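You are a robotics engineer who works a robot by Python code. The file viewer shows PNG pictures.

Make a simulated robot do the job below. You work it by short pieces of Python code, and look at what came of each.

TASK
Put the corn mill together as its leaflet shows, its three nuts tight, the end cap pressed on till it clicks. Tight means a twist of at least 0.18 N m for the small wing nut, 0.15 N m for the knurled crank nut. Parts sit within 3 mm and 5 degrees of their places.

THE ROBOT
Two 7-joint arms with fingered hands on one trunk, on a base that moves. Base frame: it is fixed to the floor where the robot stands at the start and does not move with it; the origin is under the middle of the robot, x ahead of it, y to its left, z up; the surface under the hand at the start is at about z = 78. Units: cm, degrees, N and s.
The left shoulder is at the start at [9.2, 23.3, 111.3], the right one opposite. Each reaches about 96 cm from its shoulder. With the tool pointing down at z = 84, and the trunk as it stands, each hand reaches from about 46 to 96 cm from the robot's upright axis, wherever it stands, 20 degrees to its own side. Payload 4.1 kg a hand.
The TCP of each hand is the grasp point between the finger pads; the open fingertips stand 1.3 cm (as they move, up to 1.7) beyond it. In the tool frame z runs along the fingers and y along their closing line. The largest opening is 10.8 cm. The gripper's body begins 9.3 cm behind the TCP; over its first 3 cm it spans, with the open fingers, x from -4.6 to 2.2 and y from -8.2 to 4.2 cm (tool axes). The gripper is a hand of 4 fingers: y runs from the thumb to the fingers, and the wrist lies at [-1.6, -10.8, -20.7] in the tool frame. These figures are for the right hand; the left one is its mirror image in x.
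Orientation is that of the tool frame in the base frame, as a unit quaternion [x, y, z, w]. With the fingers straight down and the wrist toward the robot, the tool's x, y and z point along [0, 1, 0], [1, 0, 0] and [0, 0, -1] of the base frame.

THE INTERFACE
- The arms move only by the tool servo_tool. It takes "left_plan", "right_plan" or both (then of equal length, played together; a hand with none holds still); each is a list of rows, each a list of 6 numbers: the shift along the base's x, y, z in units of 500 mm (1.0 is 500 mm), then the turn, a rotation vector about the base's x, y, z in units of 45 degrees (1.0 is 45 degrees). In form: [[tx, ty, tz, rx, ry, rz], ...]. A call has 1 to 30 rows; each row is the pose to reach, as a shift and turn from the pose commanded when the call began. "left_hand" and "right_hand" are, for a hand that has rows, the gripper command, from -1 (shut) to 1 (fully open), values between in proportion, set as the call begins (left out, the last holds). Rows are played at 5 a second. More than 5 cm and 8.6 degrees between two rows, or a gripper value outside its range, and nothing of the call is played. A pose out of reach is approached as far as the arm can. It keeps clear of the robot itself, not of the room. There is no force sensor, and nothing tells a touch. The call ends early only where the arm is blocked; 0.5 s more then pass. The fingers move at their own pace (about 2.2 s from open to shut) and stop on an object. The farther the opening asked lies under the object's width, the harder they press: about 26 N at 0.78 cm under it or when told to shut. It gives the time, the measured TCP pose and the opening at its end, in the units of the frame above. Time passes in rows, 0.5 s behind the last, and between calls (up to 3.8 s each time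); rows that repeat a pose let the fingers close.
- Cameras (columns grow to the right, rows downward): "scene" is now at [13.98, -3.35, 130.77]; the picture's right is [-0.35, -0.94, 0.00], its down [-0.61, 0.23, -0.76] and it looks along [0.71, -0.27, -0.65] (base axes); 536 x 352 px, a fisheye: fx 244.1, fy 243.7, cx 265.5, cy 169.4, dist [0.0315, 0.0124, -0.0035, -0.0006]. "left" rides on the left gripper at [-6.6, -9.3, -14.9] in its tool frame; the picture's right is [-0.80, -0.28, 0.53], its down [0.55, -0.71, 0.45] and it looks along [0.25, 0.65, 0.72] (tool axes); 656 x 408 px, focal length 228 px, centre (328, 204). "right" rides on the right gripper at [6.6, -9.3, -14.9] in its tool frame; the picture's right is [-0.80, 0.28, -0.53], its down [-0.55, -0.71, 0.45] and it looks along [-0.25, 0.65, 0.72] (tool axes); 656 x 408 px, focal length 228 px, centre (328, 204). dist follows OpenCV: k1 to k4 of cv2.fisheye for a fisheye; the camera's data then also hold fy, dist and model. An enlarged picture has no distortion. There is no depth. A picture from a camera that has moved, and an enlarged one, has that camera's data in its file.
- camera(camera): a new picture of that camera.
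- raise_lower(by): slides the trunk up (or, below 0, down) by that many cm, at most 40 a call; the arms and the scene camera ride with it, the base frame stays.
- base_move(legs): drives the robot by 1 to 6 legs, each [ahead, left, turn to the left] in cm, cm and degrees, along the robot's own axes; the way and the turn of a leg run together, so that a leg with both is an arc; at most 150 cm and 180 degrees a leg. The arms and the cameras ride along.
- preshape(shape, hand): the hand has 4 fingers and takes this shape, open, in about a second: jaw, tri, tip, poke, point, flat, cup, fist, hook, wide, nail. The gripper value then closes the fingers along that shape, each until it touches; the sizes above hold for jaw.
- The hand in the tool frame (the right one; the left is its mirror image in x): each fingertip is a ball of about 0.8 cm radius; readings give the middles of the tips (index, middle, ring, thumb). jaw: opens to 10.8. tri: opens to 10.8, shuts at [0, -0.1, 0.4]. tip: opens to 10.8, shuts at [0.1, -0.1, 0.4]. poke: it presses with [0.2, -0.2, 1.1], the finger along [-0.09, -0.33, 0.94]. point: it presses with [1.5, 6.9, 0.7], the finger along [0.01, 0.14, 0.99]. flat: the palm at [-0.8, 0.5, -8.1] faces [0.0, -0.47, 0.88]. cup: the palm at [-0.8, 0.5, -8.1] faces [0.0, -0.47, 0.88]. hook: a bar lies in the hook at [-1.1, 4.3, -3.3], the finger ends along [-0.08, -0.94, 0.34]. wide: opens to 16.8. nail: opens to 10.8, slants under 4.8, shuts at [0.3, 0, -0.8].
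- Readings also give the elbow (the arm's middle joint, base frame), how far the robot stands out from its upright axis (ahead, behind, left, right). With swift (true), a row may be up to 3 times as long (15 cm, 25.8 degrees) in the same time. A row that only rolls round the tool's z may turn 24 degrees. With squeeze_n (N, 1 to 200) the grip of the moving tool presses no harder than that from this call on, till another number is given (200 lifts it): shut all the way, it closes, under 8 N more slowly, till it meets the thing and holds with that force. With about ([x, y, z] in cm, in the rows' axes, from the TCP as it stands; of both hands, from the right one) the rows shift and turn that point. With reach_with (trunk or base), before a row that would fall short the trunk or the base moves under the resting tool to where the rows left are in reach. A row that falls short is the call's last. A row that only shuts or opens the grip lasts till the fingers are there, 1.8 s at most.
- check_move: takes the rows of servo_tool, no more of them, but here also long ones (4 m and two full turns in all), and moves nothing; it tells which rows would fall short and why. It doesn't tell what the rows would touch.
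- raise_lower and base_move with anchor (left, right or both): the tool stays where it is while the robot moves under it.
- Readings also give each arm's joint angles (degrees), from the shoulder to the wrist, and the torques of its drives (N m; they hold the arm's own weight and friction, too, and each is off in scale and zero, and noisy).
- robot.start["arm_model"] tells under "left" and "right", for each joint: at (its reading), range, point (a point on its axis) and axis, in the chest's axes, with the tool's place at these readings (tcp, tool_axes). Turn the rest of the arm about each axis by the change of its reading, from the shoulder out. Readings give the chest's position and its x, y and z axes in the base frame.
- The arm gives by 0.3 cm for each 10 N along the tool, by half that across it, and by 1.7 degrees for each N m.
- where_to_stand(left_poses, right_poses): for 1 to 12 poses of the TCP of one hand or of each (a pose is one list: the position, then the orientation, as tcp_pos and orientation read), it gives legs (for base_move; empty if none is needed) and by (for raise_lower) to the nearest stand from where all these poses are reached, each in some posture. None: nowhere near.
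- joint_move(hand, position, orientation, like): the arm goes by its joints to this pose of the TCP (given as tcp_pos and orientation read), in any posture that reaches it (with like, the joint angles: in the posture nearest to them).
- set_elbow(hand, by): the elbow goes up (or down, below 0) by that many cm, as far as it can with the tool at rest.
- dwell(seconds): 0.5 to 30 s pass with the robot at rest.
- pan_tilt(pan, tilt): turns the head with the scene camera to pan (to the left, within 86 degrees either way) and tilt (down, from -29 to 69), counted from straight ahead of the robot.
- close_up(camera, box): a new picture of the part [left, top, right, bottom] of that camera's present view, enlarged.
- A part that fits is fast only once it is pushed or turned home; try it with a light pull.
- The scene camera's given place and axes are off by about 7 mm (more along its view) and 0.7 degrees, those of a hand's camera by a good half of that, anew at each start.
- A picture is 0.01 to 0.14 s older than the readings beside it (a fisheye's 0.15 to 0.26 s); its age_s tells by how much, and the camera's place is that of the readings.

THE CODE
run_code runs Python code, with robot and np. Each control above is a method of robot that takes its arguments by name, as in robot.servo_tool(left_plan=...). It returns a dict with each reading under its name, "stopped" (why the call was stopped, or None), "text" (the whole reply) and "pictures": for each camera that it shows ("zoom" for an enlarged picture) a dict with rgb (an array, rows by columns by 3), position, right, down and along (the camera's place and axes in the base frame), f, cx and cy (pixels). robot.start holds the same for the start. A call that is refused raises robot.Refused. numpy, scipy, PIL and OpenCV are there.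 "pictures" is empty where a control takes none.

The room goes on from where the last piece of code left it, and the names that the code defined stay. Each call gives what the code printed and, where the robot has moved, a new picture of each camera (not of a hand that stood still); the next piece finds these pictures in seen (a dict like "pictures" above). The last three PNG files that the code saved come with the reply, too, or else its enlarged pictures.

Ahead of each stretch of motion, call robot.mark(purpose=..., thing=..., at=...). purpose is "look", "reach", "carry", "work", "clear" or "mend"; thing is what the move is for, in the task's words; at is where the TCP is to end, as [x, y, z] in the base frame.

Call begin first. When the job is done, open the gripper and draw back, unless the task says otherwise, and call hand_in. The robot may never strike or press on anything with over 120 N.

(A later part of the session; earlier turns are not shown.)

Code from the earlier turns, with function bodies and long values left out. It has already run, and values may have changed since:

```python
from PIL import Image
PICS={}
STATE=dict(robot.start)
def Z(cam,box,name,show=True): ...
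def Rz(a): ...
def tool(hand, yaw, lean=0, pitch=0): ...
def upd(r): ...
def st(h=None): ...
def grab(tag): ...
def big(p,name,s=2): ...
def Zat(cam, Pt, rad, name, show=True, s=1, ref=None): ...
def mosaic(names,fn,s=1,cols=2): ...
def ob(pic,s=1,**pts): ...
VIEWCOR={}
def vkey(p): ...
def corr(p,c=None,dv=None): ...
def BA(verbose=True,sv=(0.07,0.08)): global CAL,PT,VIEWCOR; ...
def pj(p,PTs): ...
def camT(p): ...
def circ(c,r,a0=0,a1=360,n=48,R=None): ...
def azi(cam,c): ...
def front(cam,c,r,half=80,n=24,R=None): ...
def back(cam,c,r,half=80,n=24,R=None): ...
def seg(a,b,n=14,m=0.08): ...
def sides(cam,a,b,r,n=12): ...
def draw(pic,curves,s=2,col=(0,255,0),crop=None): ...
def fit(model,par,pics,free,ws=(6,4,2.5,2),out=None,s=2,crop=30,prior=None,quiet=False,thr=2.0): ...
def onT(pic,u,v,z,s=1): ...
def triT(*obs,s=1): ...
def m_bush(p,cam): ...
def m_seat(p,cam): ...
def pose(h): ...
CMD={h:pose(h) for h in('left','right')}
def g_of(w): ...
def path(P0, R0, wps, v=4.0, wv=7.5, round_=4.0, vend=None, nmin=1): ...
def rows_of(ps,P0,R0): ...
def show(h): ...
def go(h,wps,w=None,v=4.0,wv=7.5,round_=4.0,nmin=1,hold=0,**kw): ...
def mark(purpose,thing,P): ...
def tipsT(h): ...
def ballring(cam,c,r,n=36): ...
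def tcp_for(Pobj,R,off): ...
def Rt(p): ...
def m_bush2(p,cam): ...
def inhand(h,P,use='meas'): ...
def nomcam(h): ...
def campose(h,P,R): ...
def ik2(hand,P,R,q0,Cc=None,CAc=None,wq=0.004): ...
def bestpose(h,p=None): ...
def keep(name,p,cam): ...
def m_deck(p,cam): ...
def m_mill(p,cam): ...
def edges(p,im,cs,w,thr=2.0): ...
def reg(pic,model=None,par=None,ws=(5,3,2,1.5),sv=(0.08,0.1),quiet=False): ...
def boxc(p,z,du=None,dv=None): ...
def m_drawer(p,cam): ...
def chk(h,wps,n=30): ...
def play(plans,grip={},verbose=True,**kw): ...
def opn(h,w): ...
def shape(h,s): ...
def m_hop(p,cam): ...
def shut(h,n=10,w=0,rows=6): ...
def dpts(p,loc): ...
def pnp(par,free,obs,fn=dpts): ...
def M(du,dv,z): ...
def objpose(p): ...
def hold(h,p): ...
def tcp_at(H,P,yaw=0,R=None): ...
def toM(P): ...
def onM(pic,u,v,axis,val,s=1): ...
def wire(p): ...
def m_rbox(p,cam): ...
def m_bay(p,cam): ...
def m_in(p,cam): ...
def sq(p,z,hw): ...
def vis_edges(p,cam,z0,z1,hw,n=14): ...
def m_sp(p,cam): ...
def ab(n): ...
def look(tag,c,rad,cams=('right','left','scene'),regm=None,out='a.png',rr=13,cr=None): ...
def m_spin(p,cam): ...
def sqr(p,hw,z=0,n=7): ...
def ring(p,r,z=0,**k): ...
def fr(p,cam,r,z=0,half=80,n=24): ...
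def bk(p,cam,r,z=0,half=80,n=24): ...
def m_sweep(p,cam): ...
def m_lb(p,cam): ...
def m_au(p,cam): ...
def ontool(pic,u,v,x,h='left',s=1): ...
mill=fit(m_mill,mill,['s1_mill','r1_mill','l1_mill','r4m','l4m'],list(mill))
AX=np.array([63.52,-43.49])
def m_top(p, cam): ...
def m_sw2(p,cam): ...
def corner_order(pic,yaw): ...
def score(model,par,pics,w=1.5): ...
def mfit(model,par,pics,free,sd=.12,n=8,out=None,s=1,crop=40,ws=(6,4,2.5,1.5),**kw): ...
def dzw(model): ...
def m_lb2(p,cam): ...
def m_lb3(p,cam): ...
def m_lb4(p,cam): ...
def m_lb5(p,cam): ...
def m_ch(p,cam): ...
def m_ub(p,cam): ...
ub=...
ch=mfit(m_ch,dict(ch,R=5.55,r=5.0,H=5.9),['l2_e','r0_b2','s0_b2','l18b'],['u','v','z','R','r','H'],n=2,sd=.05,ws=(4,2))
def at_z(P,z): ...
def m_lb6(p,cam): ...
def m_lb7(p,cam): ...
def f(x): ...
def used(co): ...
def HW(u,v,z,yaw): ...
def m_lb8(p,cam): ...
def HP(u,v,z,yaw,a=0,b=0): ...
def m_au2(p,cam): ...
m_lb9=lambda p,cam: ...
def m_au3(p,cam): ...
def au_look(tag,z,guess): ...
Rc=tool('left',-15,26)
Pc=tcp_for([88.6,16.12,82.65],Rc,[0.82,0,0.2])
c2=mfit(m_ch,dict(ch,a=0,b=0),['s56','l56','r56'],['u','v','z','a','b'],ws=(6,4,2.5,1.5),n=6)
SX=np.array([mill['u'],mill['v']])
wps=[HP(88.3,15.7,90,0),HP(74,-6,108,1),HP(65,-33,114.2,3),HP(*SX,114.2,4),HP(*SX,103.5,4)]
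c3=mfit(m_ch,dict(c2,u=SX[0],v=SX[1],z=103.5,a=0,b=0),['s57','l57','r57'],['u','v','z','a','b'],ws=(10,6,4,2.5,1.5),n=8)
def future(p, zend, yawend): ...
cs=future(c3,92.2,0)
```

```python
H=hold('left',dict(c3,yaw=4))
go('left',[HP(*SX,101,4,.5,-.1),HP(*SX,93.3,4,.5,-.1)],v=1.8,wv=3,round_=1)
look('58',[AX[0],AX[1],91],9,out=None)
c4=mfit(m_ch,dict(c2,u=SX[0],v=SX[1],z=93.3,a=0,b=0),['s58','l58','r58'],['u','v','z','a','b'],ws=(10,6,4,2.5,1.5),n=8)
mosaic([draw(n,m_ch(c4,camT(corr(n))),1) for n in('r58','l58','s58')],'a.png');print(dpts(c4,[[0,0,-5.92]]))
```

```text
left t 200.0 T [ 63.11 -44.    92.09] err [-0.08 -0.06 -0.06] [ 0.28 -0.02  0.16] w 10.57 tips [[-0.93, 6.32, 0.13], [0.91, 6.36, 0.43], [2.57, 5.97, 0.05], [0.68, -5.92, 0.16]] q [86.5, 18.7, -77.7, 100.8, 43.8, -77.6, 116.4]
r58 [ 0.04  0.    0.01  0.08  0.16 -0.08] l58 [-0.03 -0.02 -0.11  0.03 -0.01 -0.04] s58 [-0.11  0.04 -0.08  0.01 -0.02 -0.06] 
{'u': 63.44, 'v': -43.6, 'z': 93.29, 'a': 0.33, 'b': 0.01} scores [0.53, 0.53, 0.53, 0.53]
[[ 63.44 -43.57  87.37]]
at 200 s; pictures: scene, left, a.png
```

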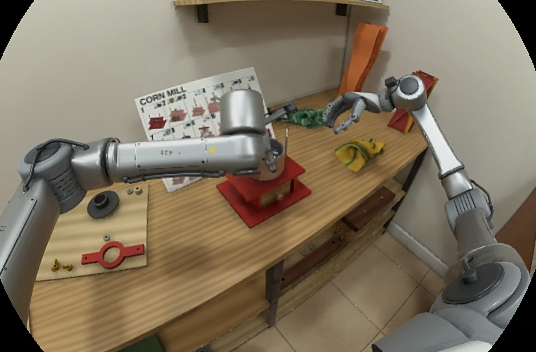

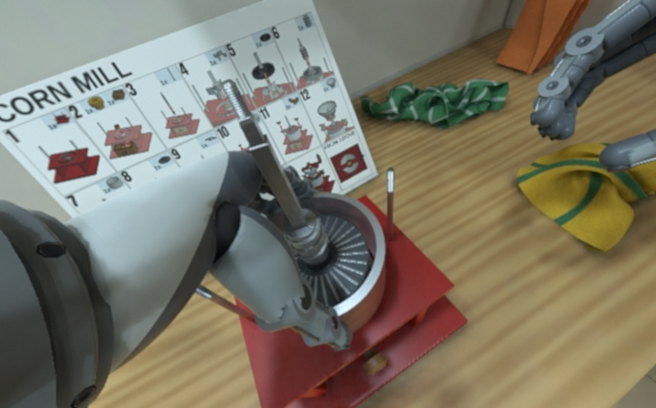

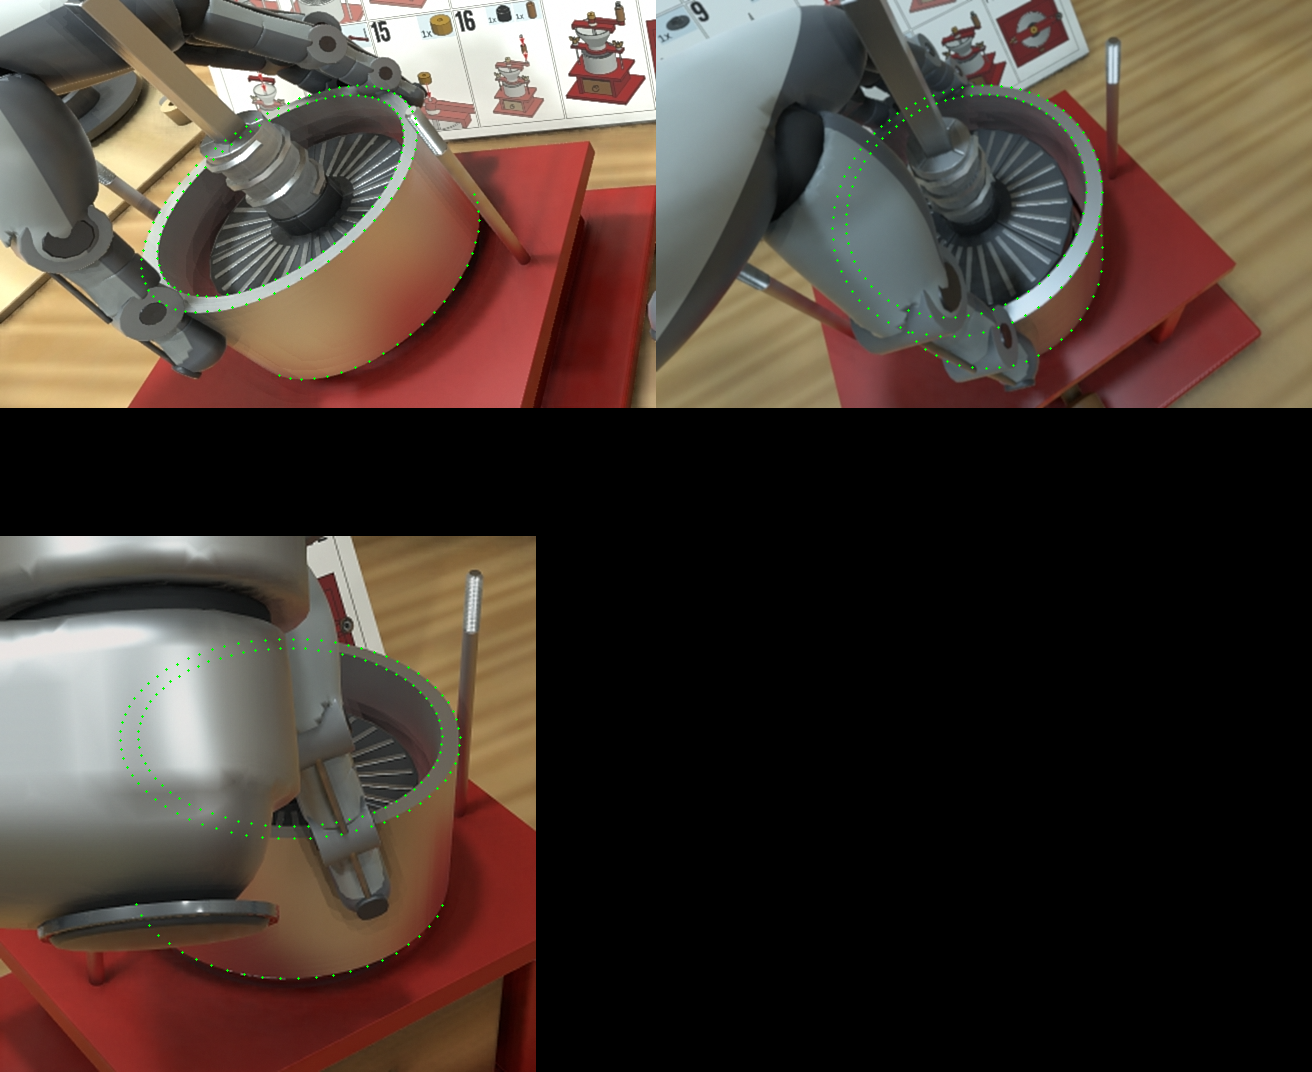

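```python
H=hold('left',dict(c4,yaw=4))
play({'left':[HP(*SX,z,4) for z in(93.2,93.0,92.75,92.5,92.3,92.17)]})
look('59',[AX[0],AX[1],90],8,out=None)
c5=mfit(m_ch,dict(c2,u=SX[0],v=SX[1],z=92.3,a=0,b=0),['s59','l59','r59'],['u','v','z','a','b'],ws=(10,6,4,2.5,1.5),n=8,sd=.2)
mosaic([draw(n,m_ch(c5,camT(corr(n))),1) for n in('r59','l59','s59')],'a.png');print(dpts(c5,[[0,0,-5.92]]))
```

```text
left t 201.7 T [ 63.3  -43.91  91.09] err [ 0.04 -0.07  0.05] [0.02 0.02 0.13] w 10.57 tips [[-0.93, 6.32, 0.13], [0.91, 6.36, 0.43], [2.63, 6.02, 0.14], [0.68, -5.92, 0.16]] q [85.2, 18.7, -78.2, 100.7, 42.1, -76.7, 116.8]
r59 [ 0.11  0.    0.02  0.06  0.04 -0.02] l59 [ 0.   -0.01 -0.14  0.13 -0.01 -0.01] s59 [-0.09  0.04 -0.03  0.   -0.03 -0.11] 
{'u': 63.58, 'v': -43.5, 'z': 92.27, 'a': 0.13, 'b': -0.21} scores [0.53, 0.53, 0.53, 0.53]
[[ 63.61 -43.48  86.35]]
at 202 s; pictures: scene, left, a.png
```

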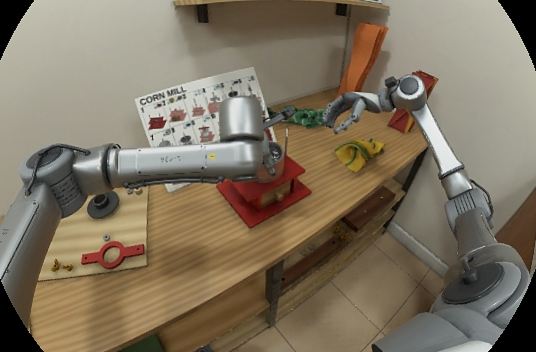

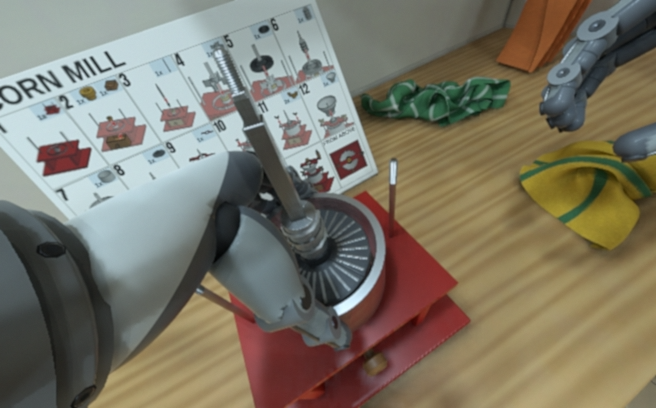

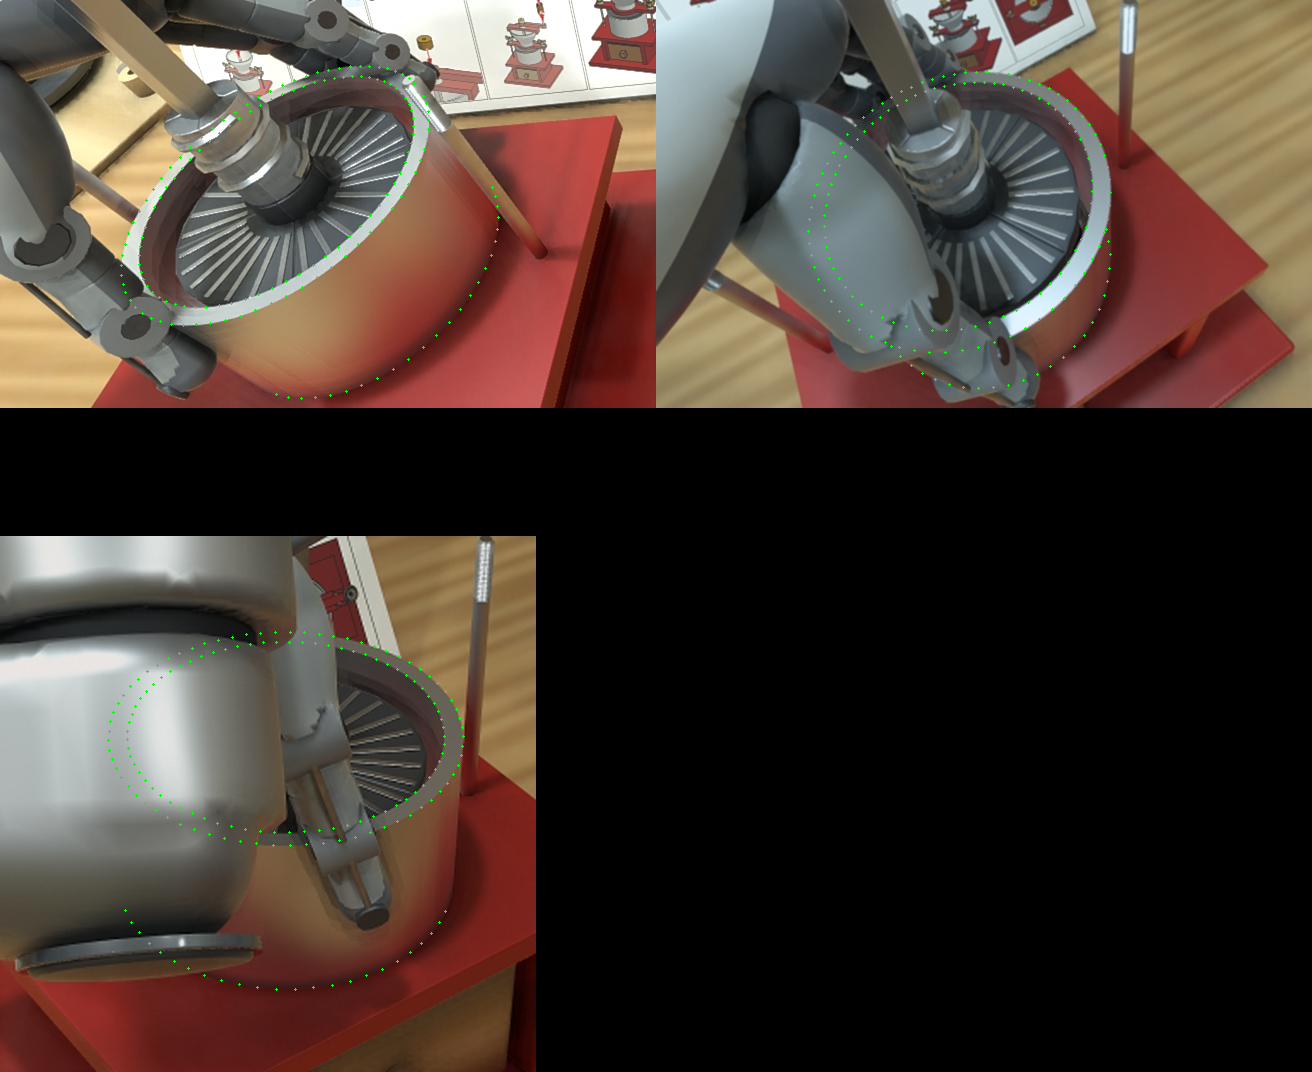

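```python
Ru=tool('left',-11,31)
GPm=np.array([0.16,-0.1,0.38])
Pu=tcp_for([ub['u'],ub['v'],81.2],Ru,GPm)
P0,R0=CMD['left']
wps=[(P0+[0.1,0.8,3],R0),(P0+[0.5,3.5,8.5],None),([67,-26,101],Ru),(Pu+[-1.5,-2,11],Ru),(Pu+[0,0,4.5],Ru)]
chk('left',wps+[(Pu,Ru)])
mark('clear','chamber',wps[1][0])
opn('left',12.8)
mark('reach','upper burr',Pu)
go('left',wps,v=4,round_=3)
shape('left','tip')
look('60b',[AX[0],AX[1],90],8,cams=('right','scene'),out=None)
c6=mfit(m_ch,c5,['s60b','r60b'],['u','v','z','a','b'],ws=(6,4,2.5,1.5),n=4)
for c in('left','scene','right'): Zat(c,[ub['u'],ub['v'],81],7,c[0]+'60',False)
u1=mfit(m_ub,ub,['s60','l60','r60'],['u','v','z'],ws=(6,4,2.5,1.5),n=4)
mosaic([draw(n,m_ub(u1,camT(corr(n))),1) for n in('l60','s60','r60')]+['r60b'],'a.png')
```

```text
10 rows: every row is in reach
left t 203.6 T [ 63.33 -43.83  91.16] err [0.07 0.   0.12] [-0.06 -0.07  0.15] w 12.93 tips [[-0.86, 7.13, -0.37], [0.91, 7.25, -0.17], [2.8, 7.31, -0.6], [0.95, -7.01, -0.39]] q [85.2, 18.8, -78.2, 100.8, 42.0, -76.8, 116.9]
left t 208.3 T [84.38  2.33 86.21] err [-0.1   0.06  0.1 ] [0.17 0.14 0.1 ] w 12.9 tips [[-0.84, 7.03, -0.19], [0.94, 7.16, -0.19], [2.68, 7.26, -0.55], [0.95, -7.01, -0.39]] q [57.0, 74.1, -66.1, 105.4, 66.8, -33.4, 68.8]
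left t 209.2 T [84.36  2.32 86.22] err [-0.12  0.05  0.11] [0.17 0.14 0.1 ] w 10.03 tips [[-0.08, 6.26, 0.19], [0.87, -0.37, -4.78], [2.74, -0.77, -5.32], [0.76, -6.11, 0.24]] q [57.0, 74.1, -66.1, 105.4, 66.8, -33.4, 68.9]
r60b [ 0.06 -0.02  0.06  0.07  0.08 -0.02] Traceback (most recent call last):
  File "code139", line 12, in <module>
    look('60b',[AX[0],AX[1],90],8,cams=('right','scene'),out=None)
    ~~~~^^^^^^^^^^^^^^^^^^^^^^^^^^^^^^^^^^^^^^^^^^^^^^^^^^^^^^^^^^
  File "code68", line 10, in look
    if regm is not False: reg(k+'m',regm,quiet=True);print(k,VIEWCOR[vkey(PICS[k])],end=' ')
                                                             ~~~~~~~^^^^^^^^^^^^^^^
KeyError: ('scene', np.float64(14.12), np.float64(-21.05), np.float64(131.05), np.float64(0.415), np.float64(-0.639), np.float64(-0.647))
at 210 s; pictures: scene, left, 722_zoom.png, 724_zoom.png, 726_zoom.png
```

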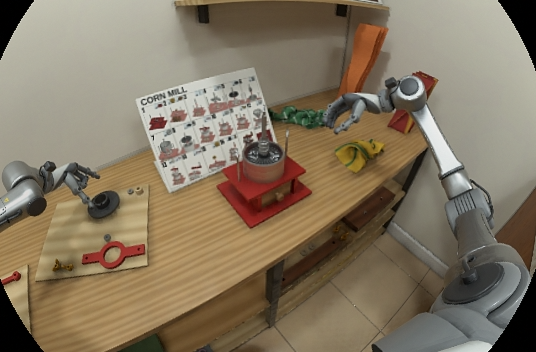

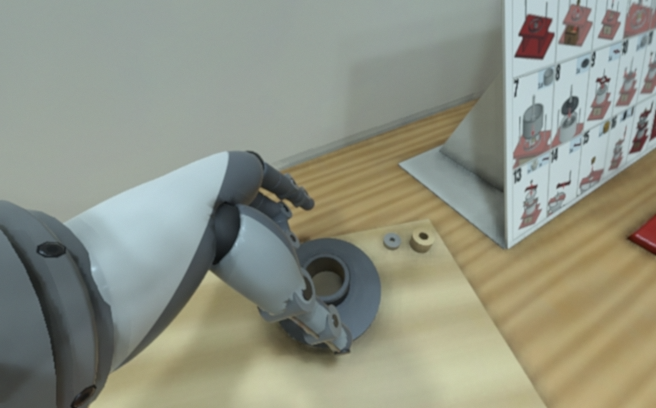

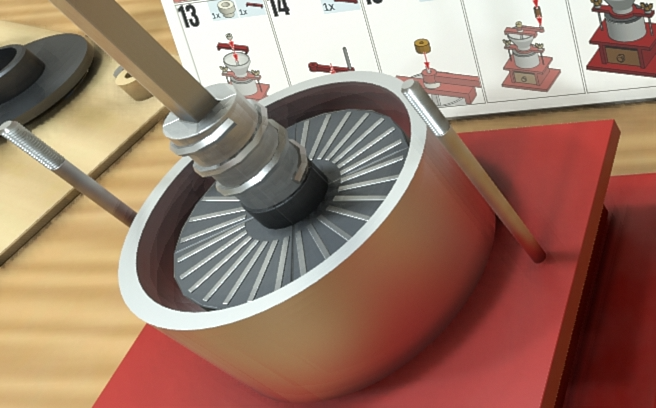

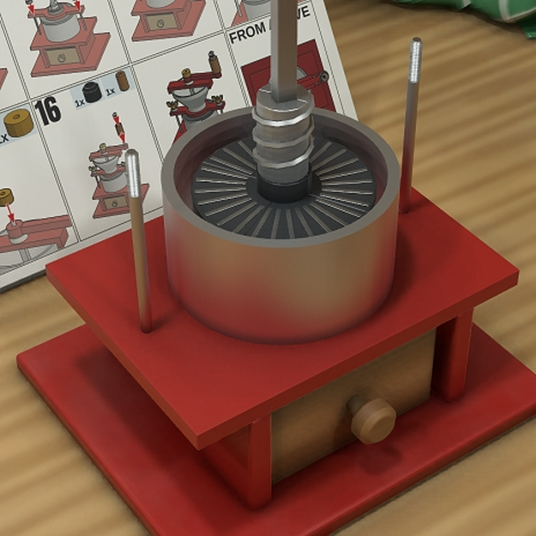

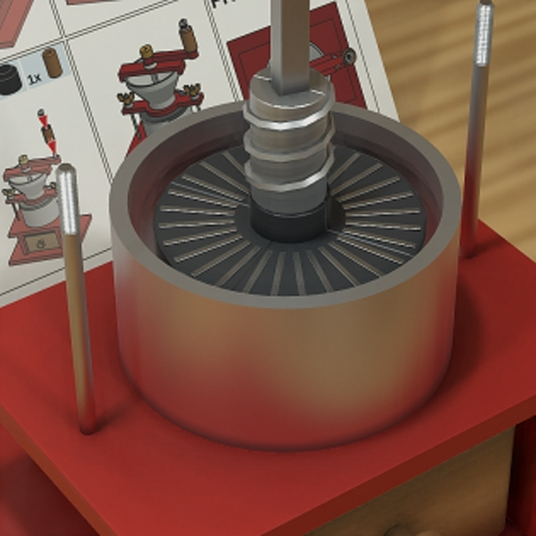

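```python
look('60b',[AX[0],AX[1],90],8,cams=('right','scene'),out=None)
c6=mfit(m_ch,c5,['s60b','r60b'],['u','v','z','a','b'],ws=(6,4,2.5,1.5),n=4)
for c in('left','scene','right'): Zat(c,[ub['u'],ub['v'],81],7,c[0]+'60',False)
u1=mfit(m_ub,ub,['s60','l60','r60'],['u','v','z'],ws=(6,4,2.5,1.5),n=4)
mosaic([draw(n,m_ub(u1,camT(corr(n))),1) for n in('l60','s60','r60')]+['r60b'],'a.png')
Zat('scene',[64.7,2.7,79],10,'s60c',False);big(PICS['s60c'],'b.png',2)
```

```text
Traceback (most recent call last):
  File "code140", line 1, in <module>
    look('60b',[AX[0],AX[1],90],8,cams=('right','scene'),out=None)
    ~~~~^^^^^^^^^^^^^^^^^^^^^^^^^^^^^^^^^^^^^^^^^^^^^^^^^^^^^^^^^^
  File "code68", line 10, in look
    if regm is not False: reg(k+'m',regm,quiet=True);print(k,VIEWCOR[vkey(PICS[k])],end=' ')
                                                             ~~~~~~~^^^^^^^^^^^^^^^
KeyError: ('right', np.float64(19.877), np.float64(-79.787), np.float64(112.009), np.float64(0.732), np.float64(-0.068), np.float64(-0.678))
at 212 s; pictures: 729_zoom.png, 731_zoom.png
```

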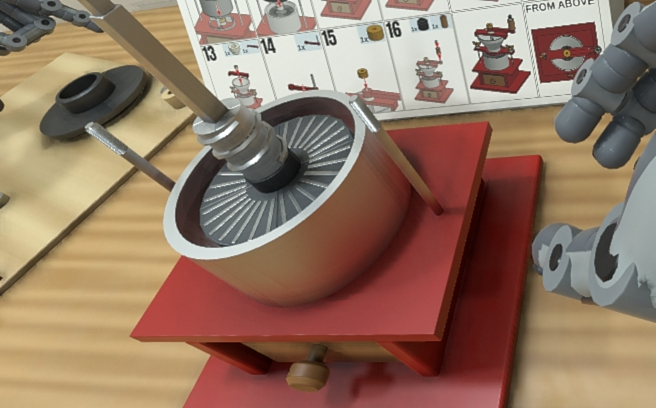

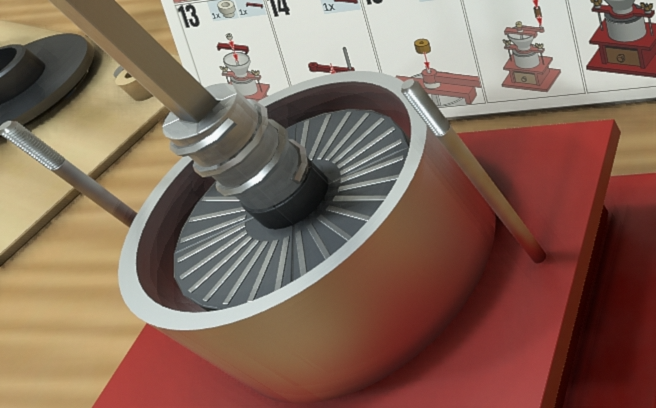

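```python
for i in range(3):
    r=robot.camera(camera='left');print({k:r[k] for k in r if k in('clock','left_width','left_fingertips','left_tcp_pos','right_tcp_pos')}, r['text'][:200] if i==0 else '')
```

```text
{} taken
{} 
{} 
at 214 s; pictures: none, as the robot has not moved
```

```python
ps_=[]
for i in range(4):
    r=robot.camera(camera='left');p=r['pictures']['left'];ps_.append(p);print(np.round(p['position'],3),[ (k,r[k]) for k in r if k not in('pictures',)])
d=np.abs(ps_[0]['rgb'].astype(int)-ps_[-1]['rgb']).sum(2);print(d.max(),(d>40).sum())
mosaic([Image.fromarray(ps_[-1]['rgb']),Image.fromarray(np.clip(d*2,0,255).astype(np.uint8)).convert('RGB')],'a.png')
```

```text
[ 72.66 -22.16 102.38] [('stopped', None), ('text', 'taken'), ('taken', '')]
[ 72.66 -22.16 102.38] [('stopped', None), ('text', 'taken'), ('taken', '')]
[ 72.66 -22.16 102.38] [('stopped', None), ('text', 'taken'), ('taken', '')]
[ 72.66 -22.16 102.38] [('stopped', None), ('text', 'taken'), ('taken', '')]
103 237340
at 216 s; pictures: a.png
```

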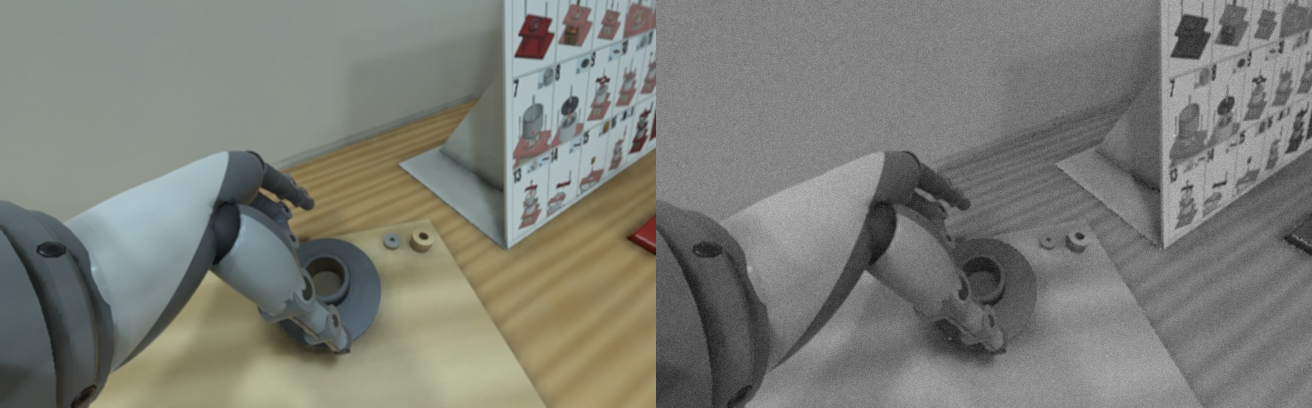

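```python
def look(tag,c,rad,cams=('right','left','scene'),regm=None,out='a.png',rr=13,cr=None):
    names=[]
    for cam in cams:
        k=cam[0]+tag;Zat(cam,M(0,0,87) if cr is None else cr,rr,k+'m',False);Zat(cam,c,rad,k,False)
        if regm is not False:
            for f_ in('position',): 
                if vkey(PICS[k])!=vkey(PICS[k+'m']): print('(moved)',end='')
            reg(k+'m',regm,quiet=True);VIEWCOR[vkey(PICS[k])]=VIEWCOR[vkey(PICS[k+'m'])];print(k,VIEWCOR[vkey(PICS[k])],end=' ')
        names.append(k)
    print()
    if out: mosaic(names,out)
    return names
look('60b',[AX[0],AX[1],90],8,cams=('right','scene'),out=None)
c6=mfit(m_ch,c5,['s60b','r60b'],['u','v','z','a','b'],ws=(6,4,2.5,1.5),n=4)
for c in('left','scene','right'): Zat(c,[ub['u'],ub['v'],81],7,c[0]+'60',False)
u1=mfit(m_ub,ub,['s60','l60','r60'],['u','v','z'],ws=(6,4,2.5,1.5),n=4)
mosaic([draw(n,m_ub(u1,camT(corr(n))),1) for n in('l60','s60','r60')]+['r60b'],'a.png')
Zat('scene',[64.7,2.7,79],10,'s60c',False);big(PICS['s60c'],'b.png',2)
```

```text
r60b [ 0.06 -0.02  0.04  0.08  0.09 -0.02] s60b [-0.15  0.02 -0.07  0.01  0.01  0.01] 
{'u': 63.57, 'v': -43.44, 'z': 92.24, 'a': 0.12, 'b': -0.01} scores [0.78, 0.78, 0.78, 0.29]
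{'u': 84.42, 'v': 2.29, 'z': 82.04} scores [0.51, 0.5, 0.5, 0.5]
at 222 s; pictures: a.png, b.png
```

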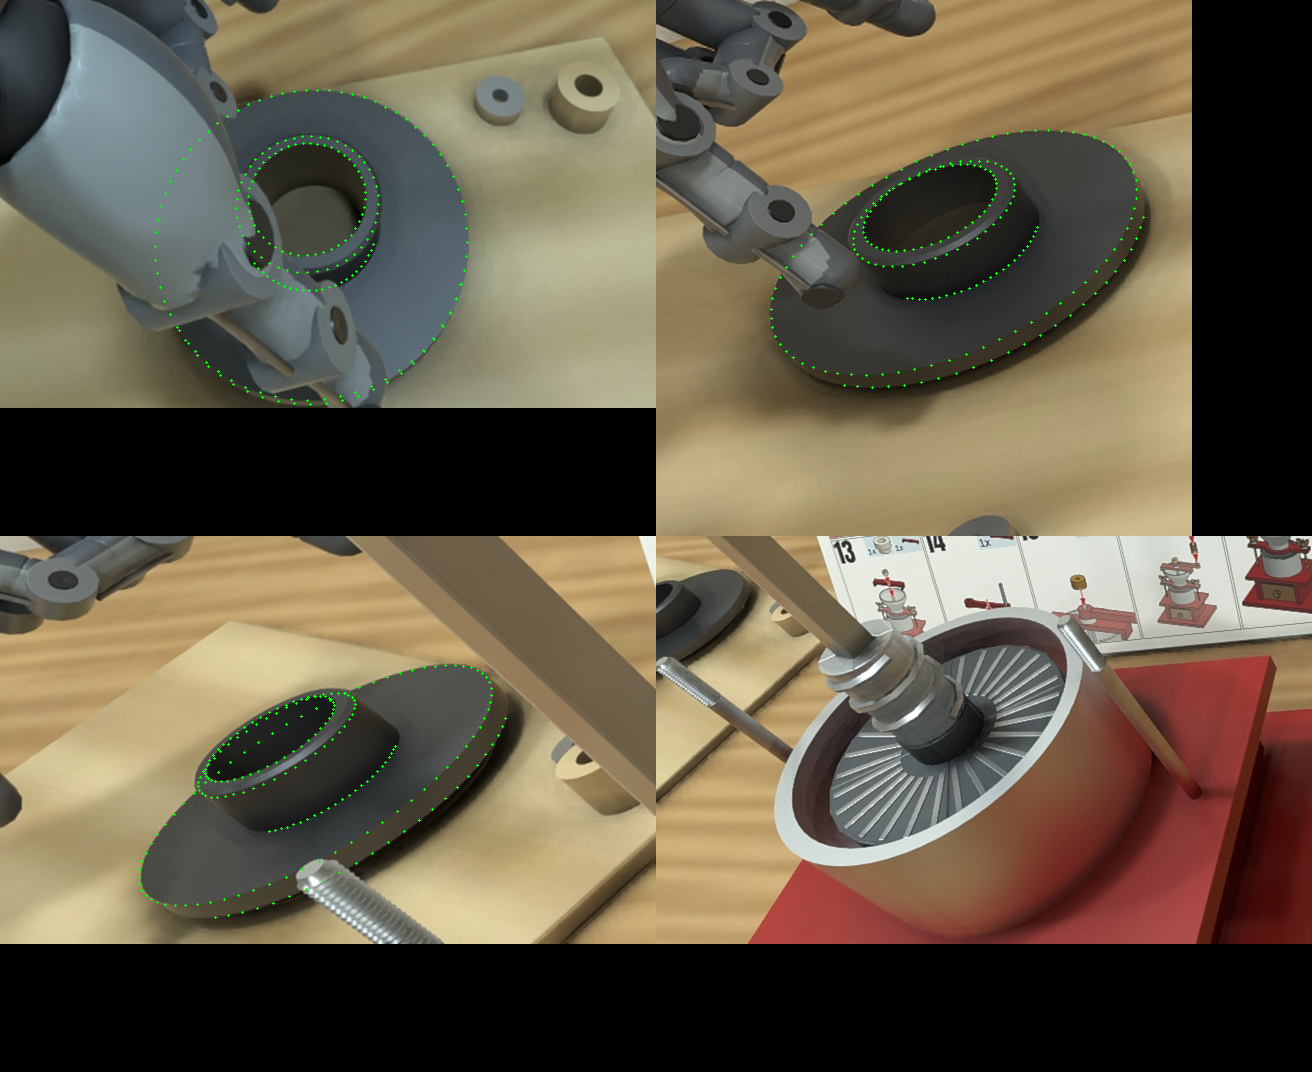

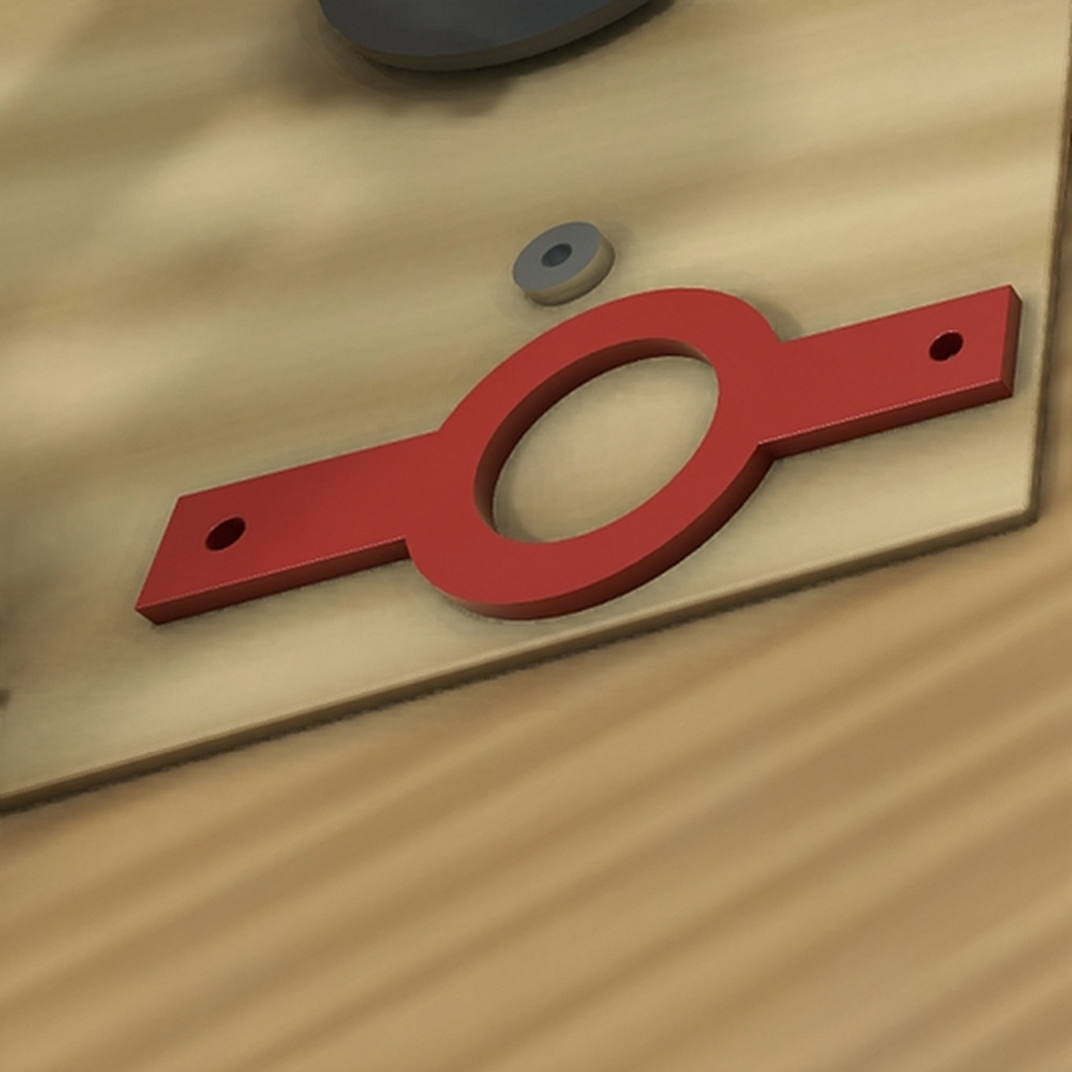

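```python
Pu=tcp_for([84.42,2.27,81.2],Ru,GPm)
go('left',[(Pu,Ru)],w=6.8,v=1.8)
shut('left',24,rows=5)
for c in('left','scene','right'): Zat(c,[ub['u'],ub['v'],81],7,c[0]+'61',False)
u2=mfit(m_ub,dict(u1,a=0,b=0),['s61','l61','r61'],['u','v','z'],ws=(6,4,2.5,1.5),n=3)
mosaic([draw(n,m_ub(u2,camT(corr(n))),1) for n in('l61','s61','r61')],'a.png');print(tipsT('left'))
```

```text
left t 225.7 T [84.48  2.26 81.67] err [-0.05 -0.05  0.06] [0.06 0.23 0.14] w 6.45 tips [[0.07, 3.99, 0.42], [0.84, -0.37, -5.06], [2.77, -0.82, -5.97], [0.44, -3.92, 0.3]] q [52.8, 71.2, -66.3, 102.8, 62.2, -30.5, 69.4]
left t 228.0 T [84.46  2.26 81.67] err [-0.07 -0.05  0.06] [0.13 0.32 0.11] w 4.9 tips [[-0.01, 3.11, 0.51], [1.05, -0.43, -5.11], [2.77, -0.82, -5.97], [0.29, -3.42, 0.32]] q [52.9, 71.2, -66.4, 102.8, 62.5, -30.7, 69.4]
{'u': 84.25, 'v': 2.25, 'z': 82.15} scores [0.35, 0.35, 0.33]
[[87.46  1.41 81.22]
 [84.72  5.8  85.52]
 [84.7   7.76 85.37]
 [81.11  2.99 81.27]]
at 228 s; pictures: scene, left, a.png
```

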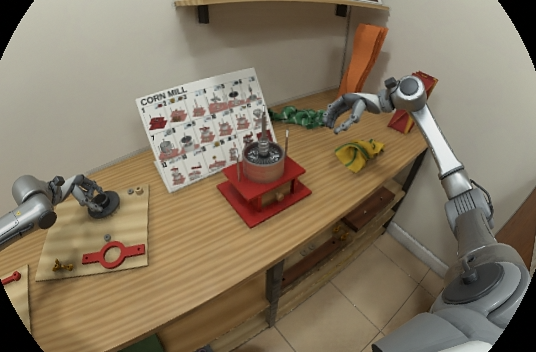

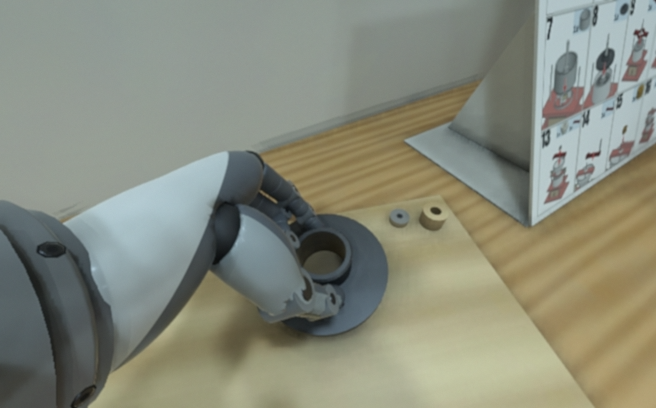

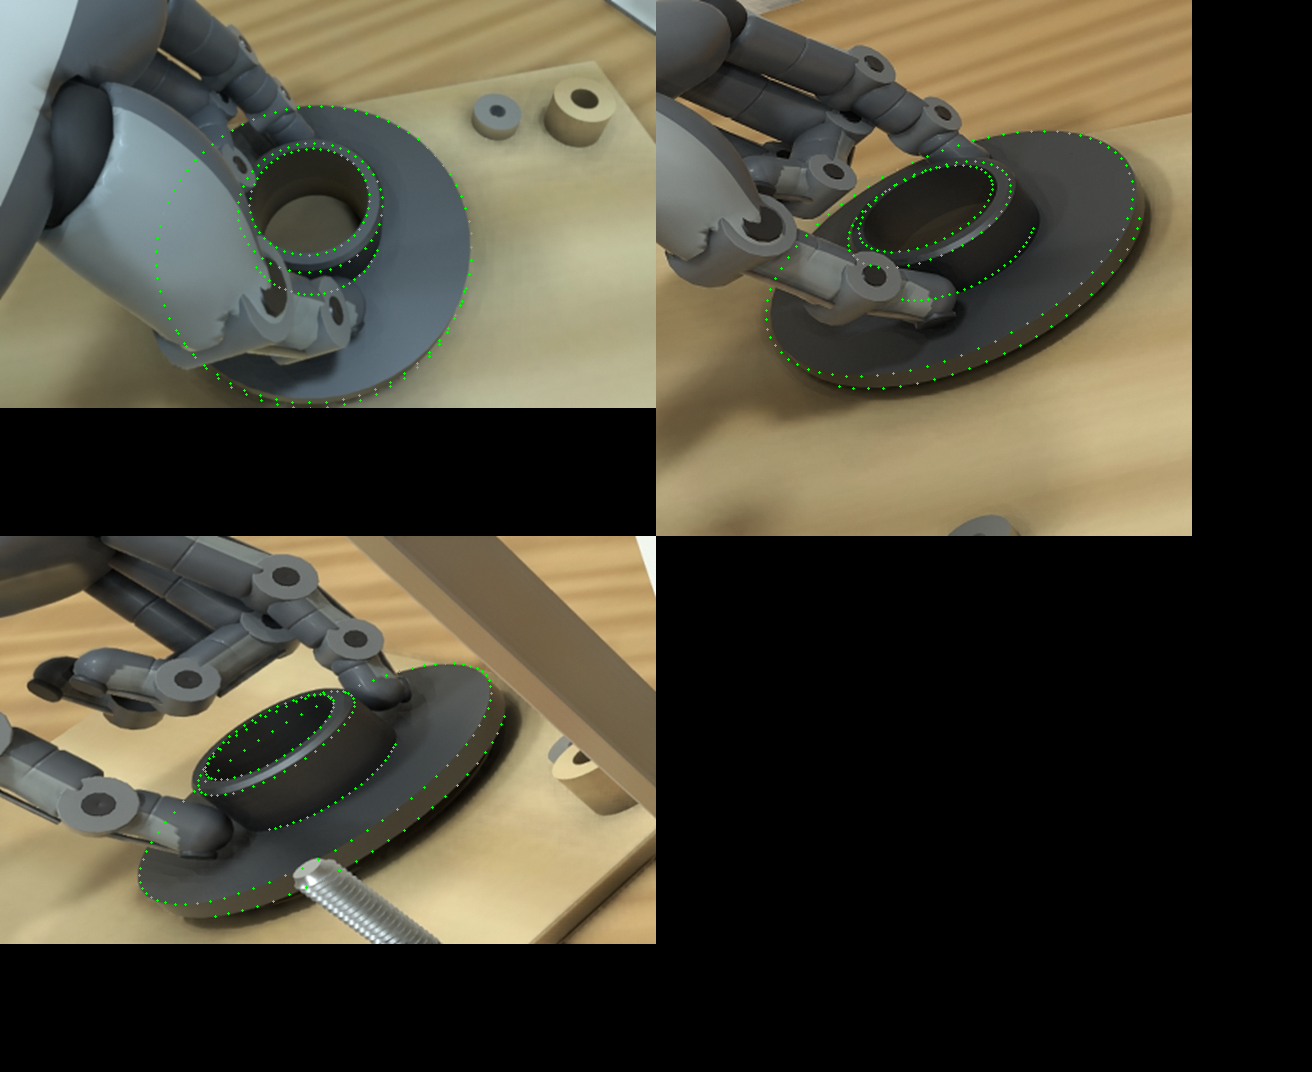

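```python
upd(robot.dwell(seconds=0.5));show('left');print(STATE['text'][:1500])
```

```text
left t 228.5 T [84.45  2.27 81.66] err [-0.08 -0.04  0.05] [0.13 0.32 0.11] w 4.48 tips [[-0.01, 3.11, 0.51], [1.05, -0.43, -5.11], [2.77, -0.82, -5.97], [0.37, -3.18, 0.3]] q [52.9, 71.2, -66.4, 102.8, 62.4, -30.6, 69.4]
clock: 228.5
left_tcp_pos: [79.4, -28.84, 81.66]
left_orientation: [0.844, 0.465, -0.235, 0.126]
left_width: 4.48
left_shape: tip
left_fingertips: [[-0.01, 3.11, 0.51], [1.05, -0.43, -5.11], [2.77, -0.82, -5.97], [0.37, -3.18, 0.3]]
left_joint angles: [52.9, 71.2, -66.4, 102.8, 62.4, -30.6, 69.4]
left_joint torques: [17.98, 13.84, 8.61, -0.33, -1.27, 0.52, 0.18]
left_elbow: [61.46, 17.38, 105.67]
right_tcp_pos: [31.02, -79.82, 97.03]
right_orientation: [0.81, 0.437, 0.344, -0.186]
right_width: 3.18
right_shape: jaw
right_fingertips: [[0.84, 2.28, 0.41], [-1.05, 2.33, 0.42], [-2.65, 2.29, -0.02], [-0.07, -2.33, 0.28]]
right_joint angles: [26.0, 59.6, 6.2, 78.0, -81.9, 76.4, -169.4]
right_joint torques: [12.62, 18.75, 3.68, 2.62, 1.14, -0.95, 0.09]
right_elbow: [-9.93, -68.83, 95.09]
trunk travel left (down, up): [-60.0, 34.0]
robot x, y, heading: [5.07, -9.99, -36.3]
stands out: [76.6, 28.9, 63.1, 67.5]
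chest position: [5.13, -10.41, 109.47]
chest axes: [[0.8049, -0.5934, -0.0033], [0.5934, 0.8049, 0.0006], [0.0023, -0.0024, 1.0]]
head pan, tilt: [-20.5, 40.1]
at 228 s; pictures: scene, left
```

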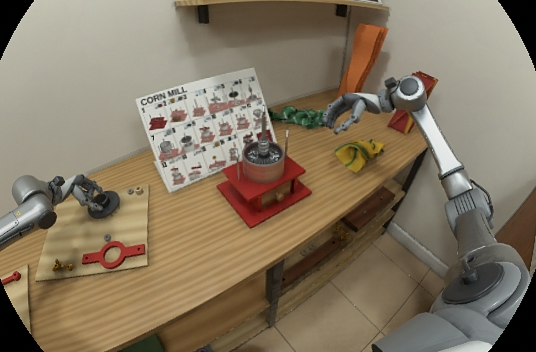

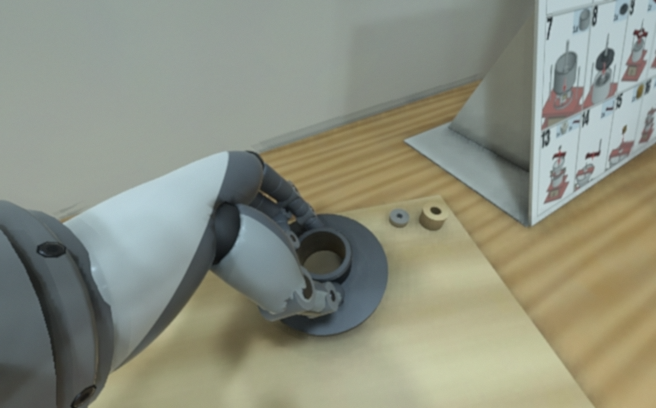

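```python
H=hold('left',dict(u=84.36,v=2.27,z=82.03,yaw=0));SX=np.array([63.53,-43.47])
mark('carry','upper burr',HP(*SX,94.95,0)[0])
go('left',[HP(84.3,2.2,85,0)],v=1.3)
for c in('left','scene','right'): Zat(c,[84.3,2.2,84],7,c[0]+'62',False)
u3=mfit(m_ub,dict(u1,u=84.3,v=2.2,z=85,a=0,b=0),['s62','l62','r62'],['u','v','z','a','b'],ws=(8,6,4,2.5,1.5),n=4)
mosaic([draw(n,m_ub(u3,camT(corr(n))),1) for n in('l62','s62','r62')],'b.png')
if abs(u3['z']-85)<.35 and abs(u3['a'])<5 and abs(u3['b'])<5 and STATE['left_width']>4:
    H=hold('left',dict(u3,yaw=0))
    wps=[HP(83,1,90,0),HP(73,-12,105,0),HP(65,-34,111.6,0),HP(*SX,111.6,0),HP(*SX,101.2,0)]
    chk('left',wps+[HP(*SX,94.9,0)])
    go('left',wps,v=3.4,round_=3)
    look('63',[AX[0],AX[1],100],8,out=None)
    u4=mfit(m_ub,dict(u3,u=SX[0],v=SX[1],z=101.2,a=0,b=0),['s63','l63','r63'],['u','v','z','a','b'],ws=(10,6,4,2.5,1.5),n=6)
    mosaic([draw(n,m_ub(u4,camT(corr(n))),1) for n in('r63','l63','s63')],'a.png')
```

```text
left t 230.0 T [84.46  2.24 84.47] err [-0.01  0.   -0.11] [0.06 0.23 0.14] w 3.77 tips [[0.07, 2.91, 0.38], [0.92, -0.22, -6.35], [2.66, -0.39, -7.11], [0.3, -3.03, 0.29]] q [54.9, 72.9, -65.4, 104.7, 64.9, -32.8, 69.1]
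{'u': 84.44, 'v': 2.18, 'z': 84.66, 'a': 0.47, 'b': 0.12} scores [0.38, 0.35, 0.35, 0.3]
at 230 s; pictures: scene, left, b.png
```

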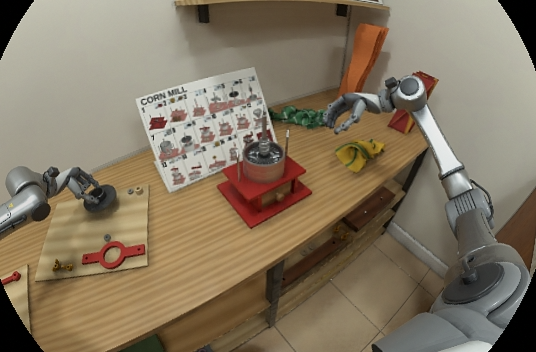

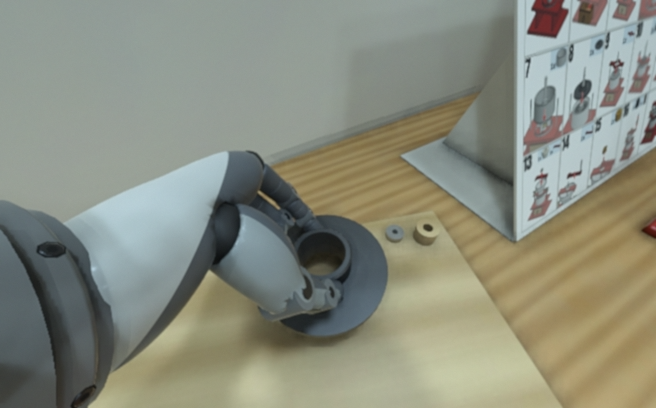

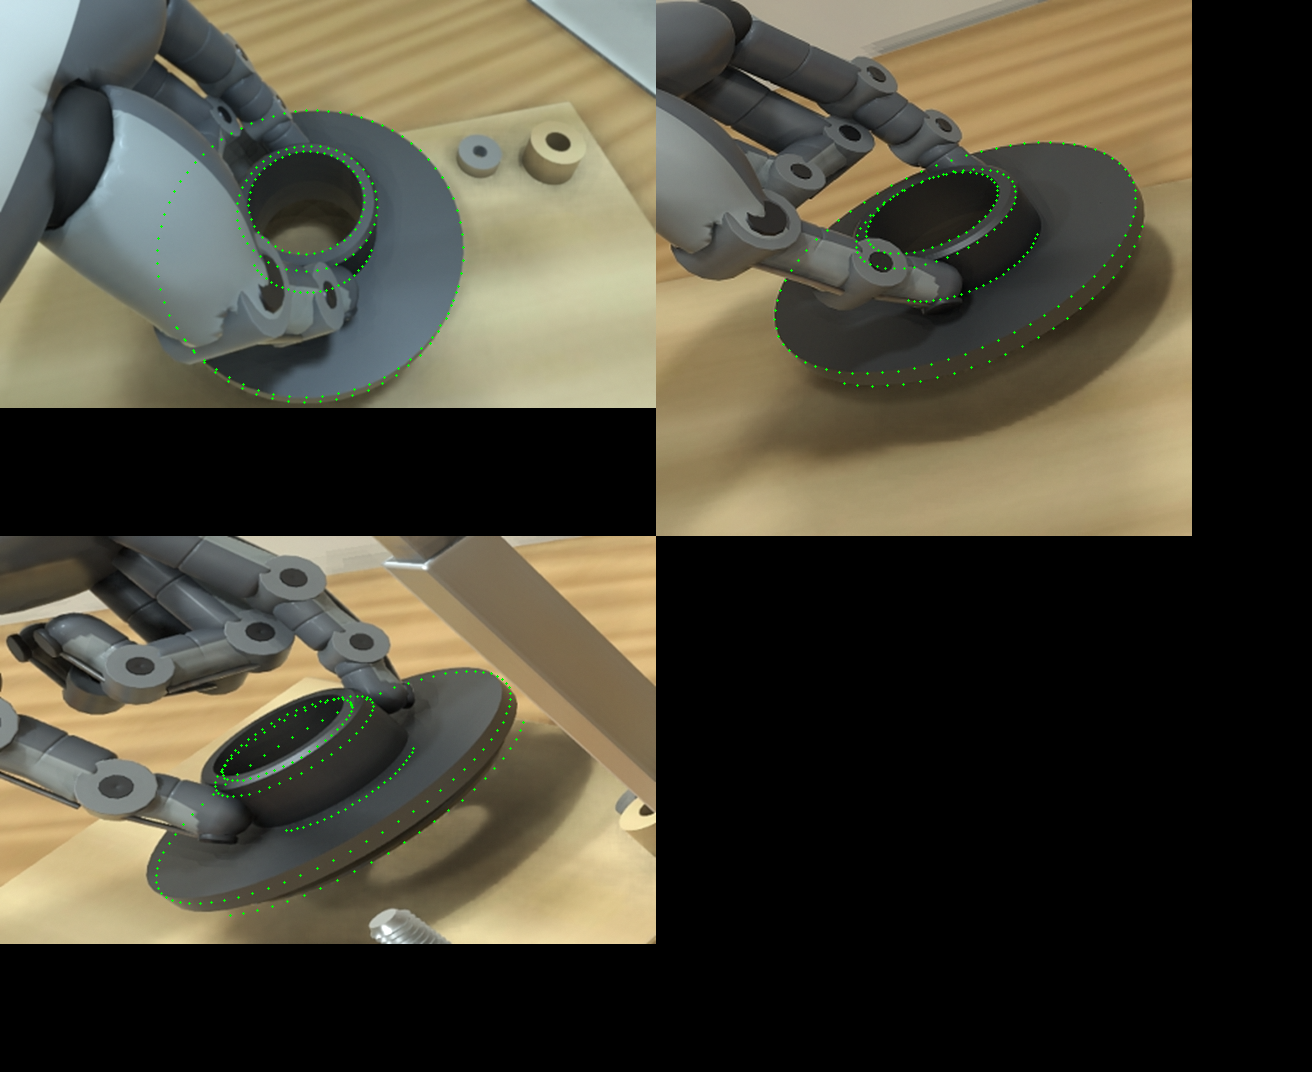

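```python
H=hold('left',dict(u3,z=84.75,yaw=0))
wps=[HP(83,1,90,0),HP(73,-12,105,0),HP(65,-34,111.6,0),HP(*SX,111.6,0),HP(*SX,101.0,0)]
chk('left',wps+[HP(*SX,94.9,0)])
go('left',wps,v=3.4,round_=3)
look('63',[AX[0],AX[1],100],8,out=None)
u4=mfit(m_ub,dict(u3,u=SX[0],v=SX[1],z=101.0,a=0,b=0),['s63','l63','r63'],['u','v','z','a','b'],ws=(10,6,4,2.5,1.5),n=6)
mosaic([draw(n,m_ub(u4,camT(corr(n))),1) for n in('r63','l63','s63')],'a.png')
```

```text
11 rows: every row is in reach
left t 236.0 T [ 63.43 -43.41 100.76] err [-0.13  0.   -0.07] [ 0.11  0.02 -0.06] w 3.8 tips [[0.12, 2.76, 0.3], [0.92, -0.22, -6.35], [2.66, -0.39, -7.11], [0.28, -3.15, 0.25]] q [91.7, 25.8, -73.4, 105.9, 48.4, -72.7, 120.6]
r63 [ 0.05  0.04  0.04 -0.01  0.11 -0.07] l63 [-0.15  0.05  0.05  0.03  0.01 -0.59] s63 [-0.16 -0.   -0.03 -0.01  0.03  0.01] 
{'u': 63.3, 'v': -43.37, 'z': 101.06, 'a': -1.08, 'b': 0.51} scores [0.4, 0.38, 0.37, 0.37]
at 236 s; pictures: scene, left, a.png
```

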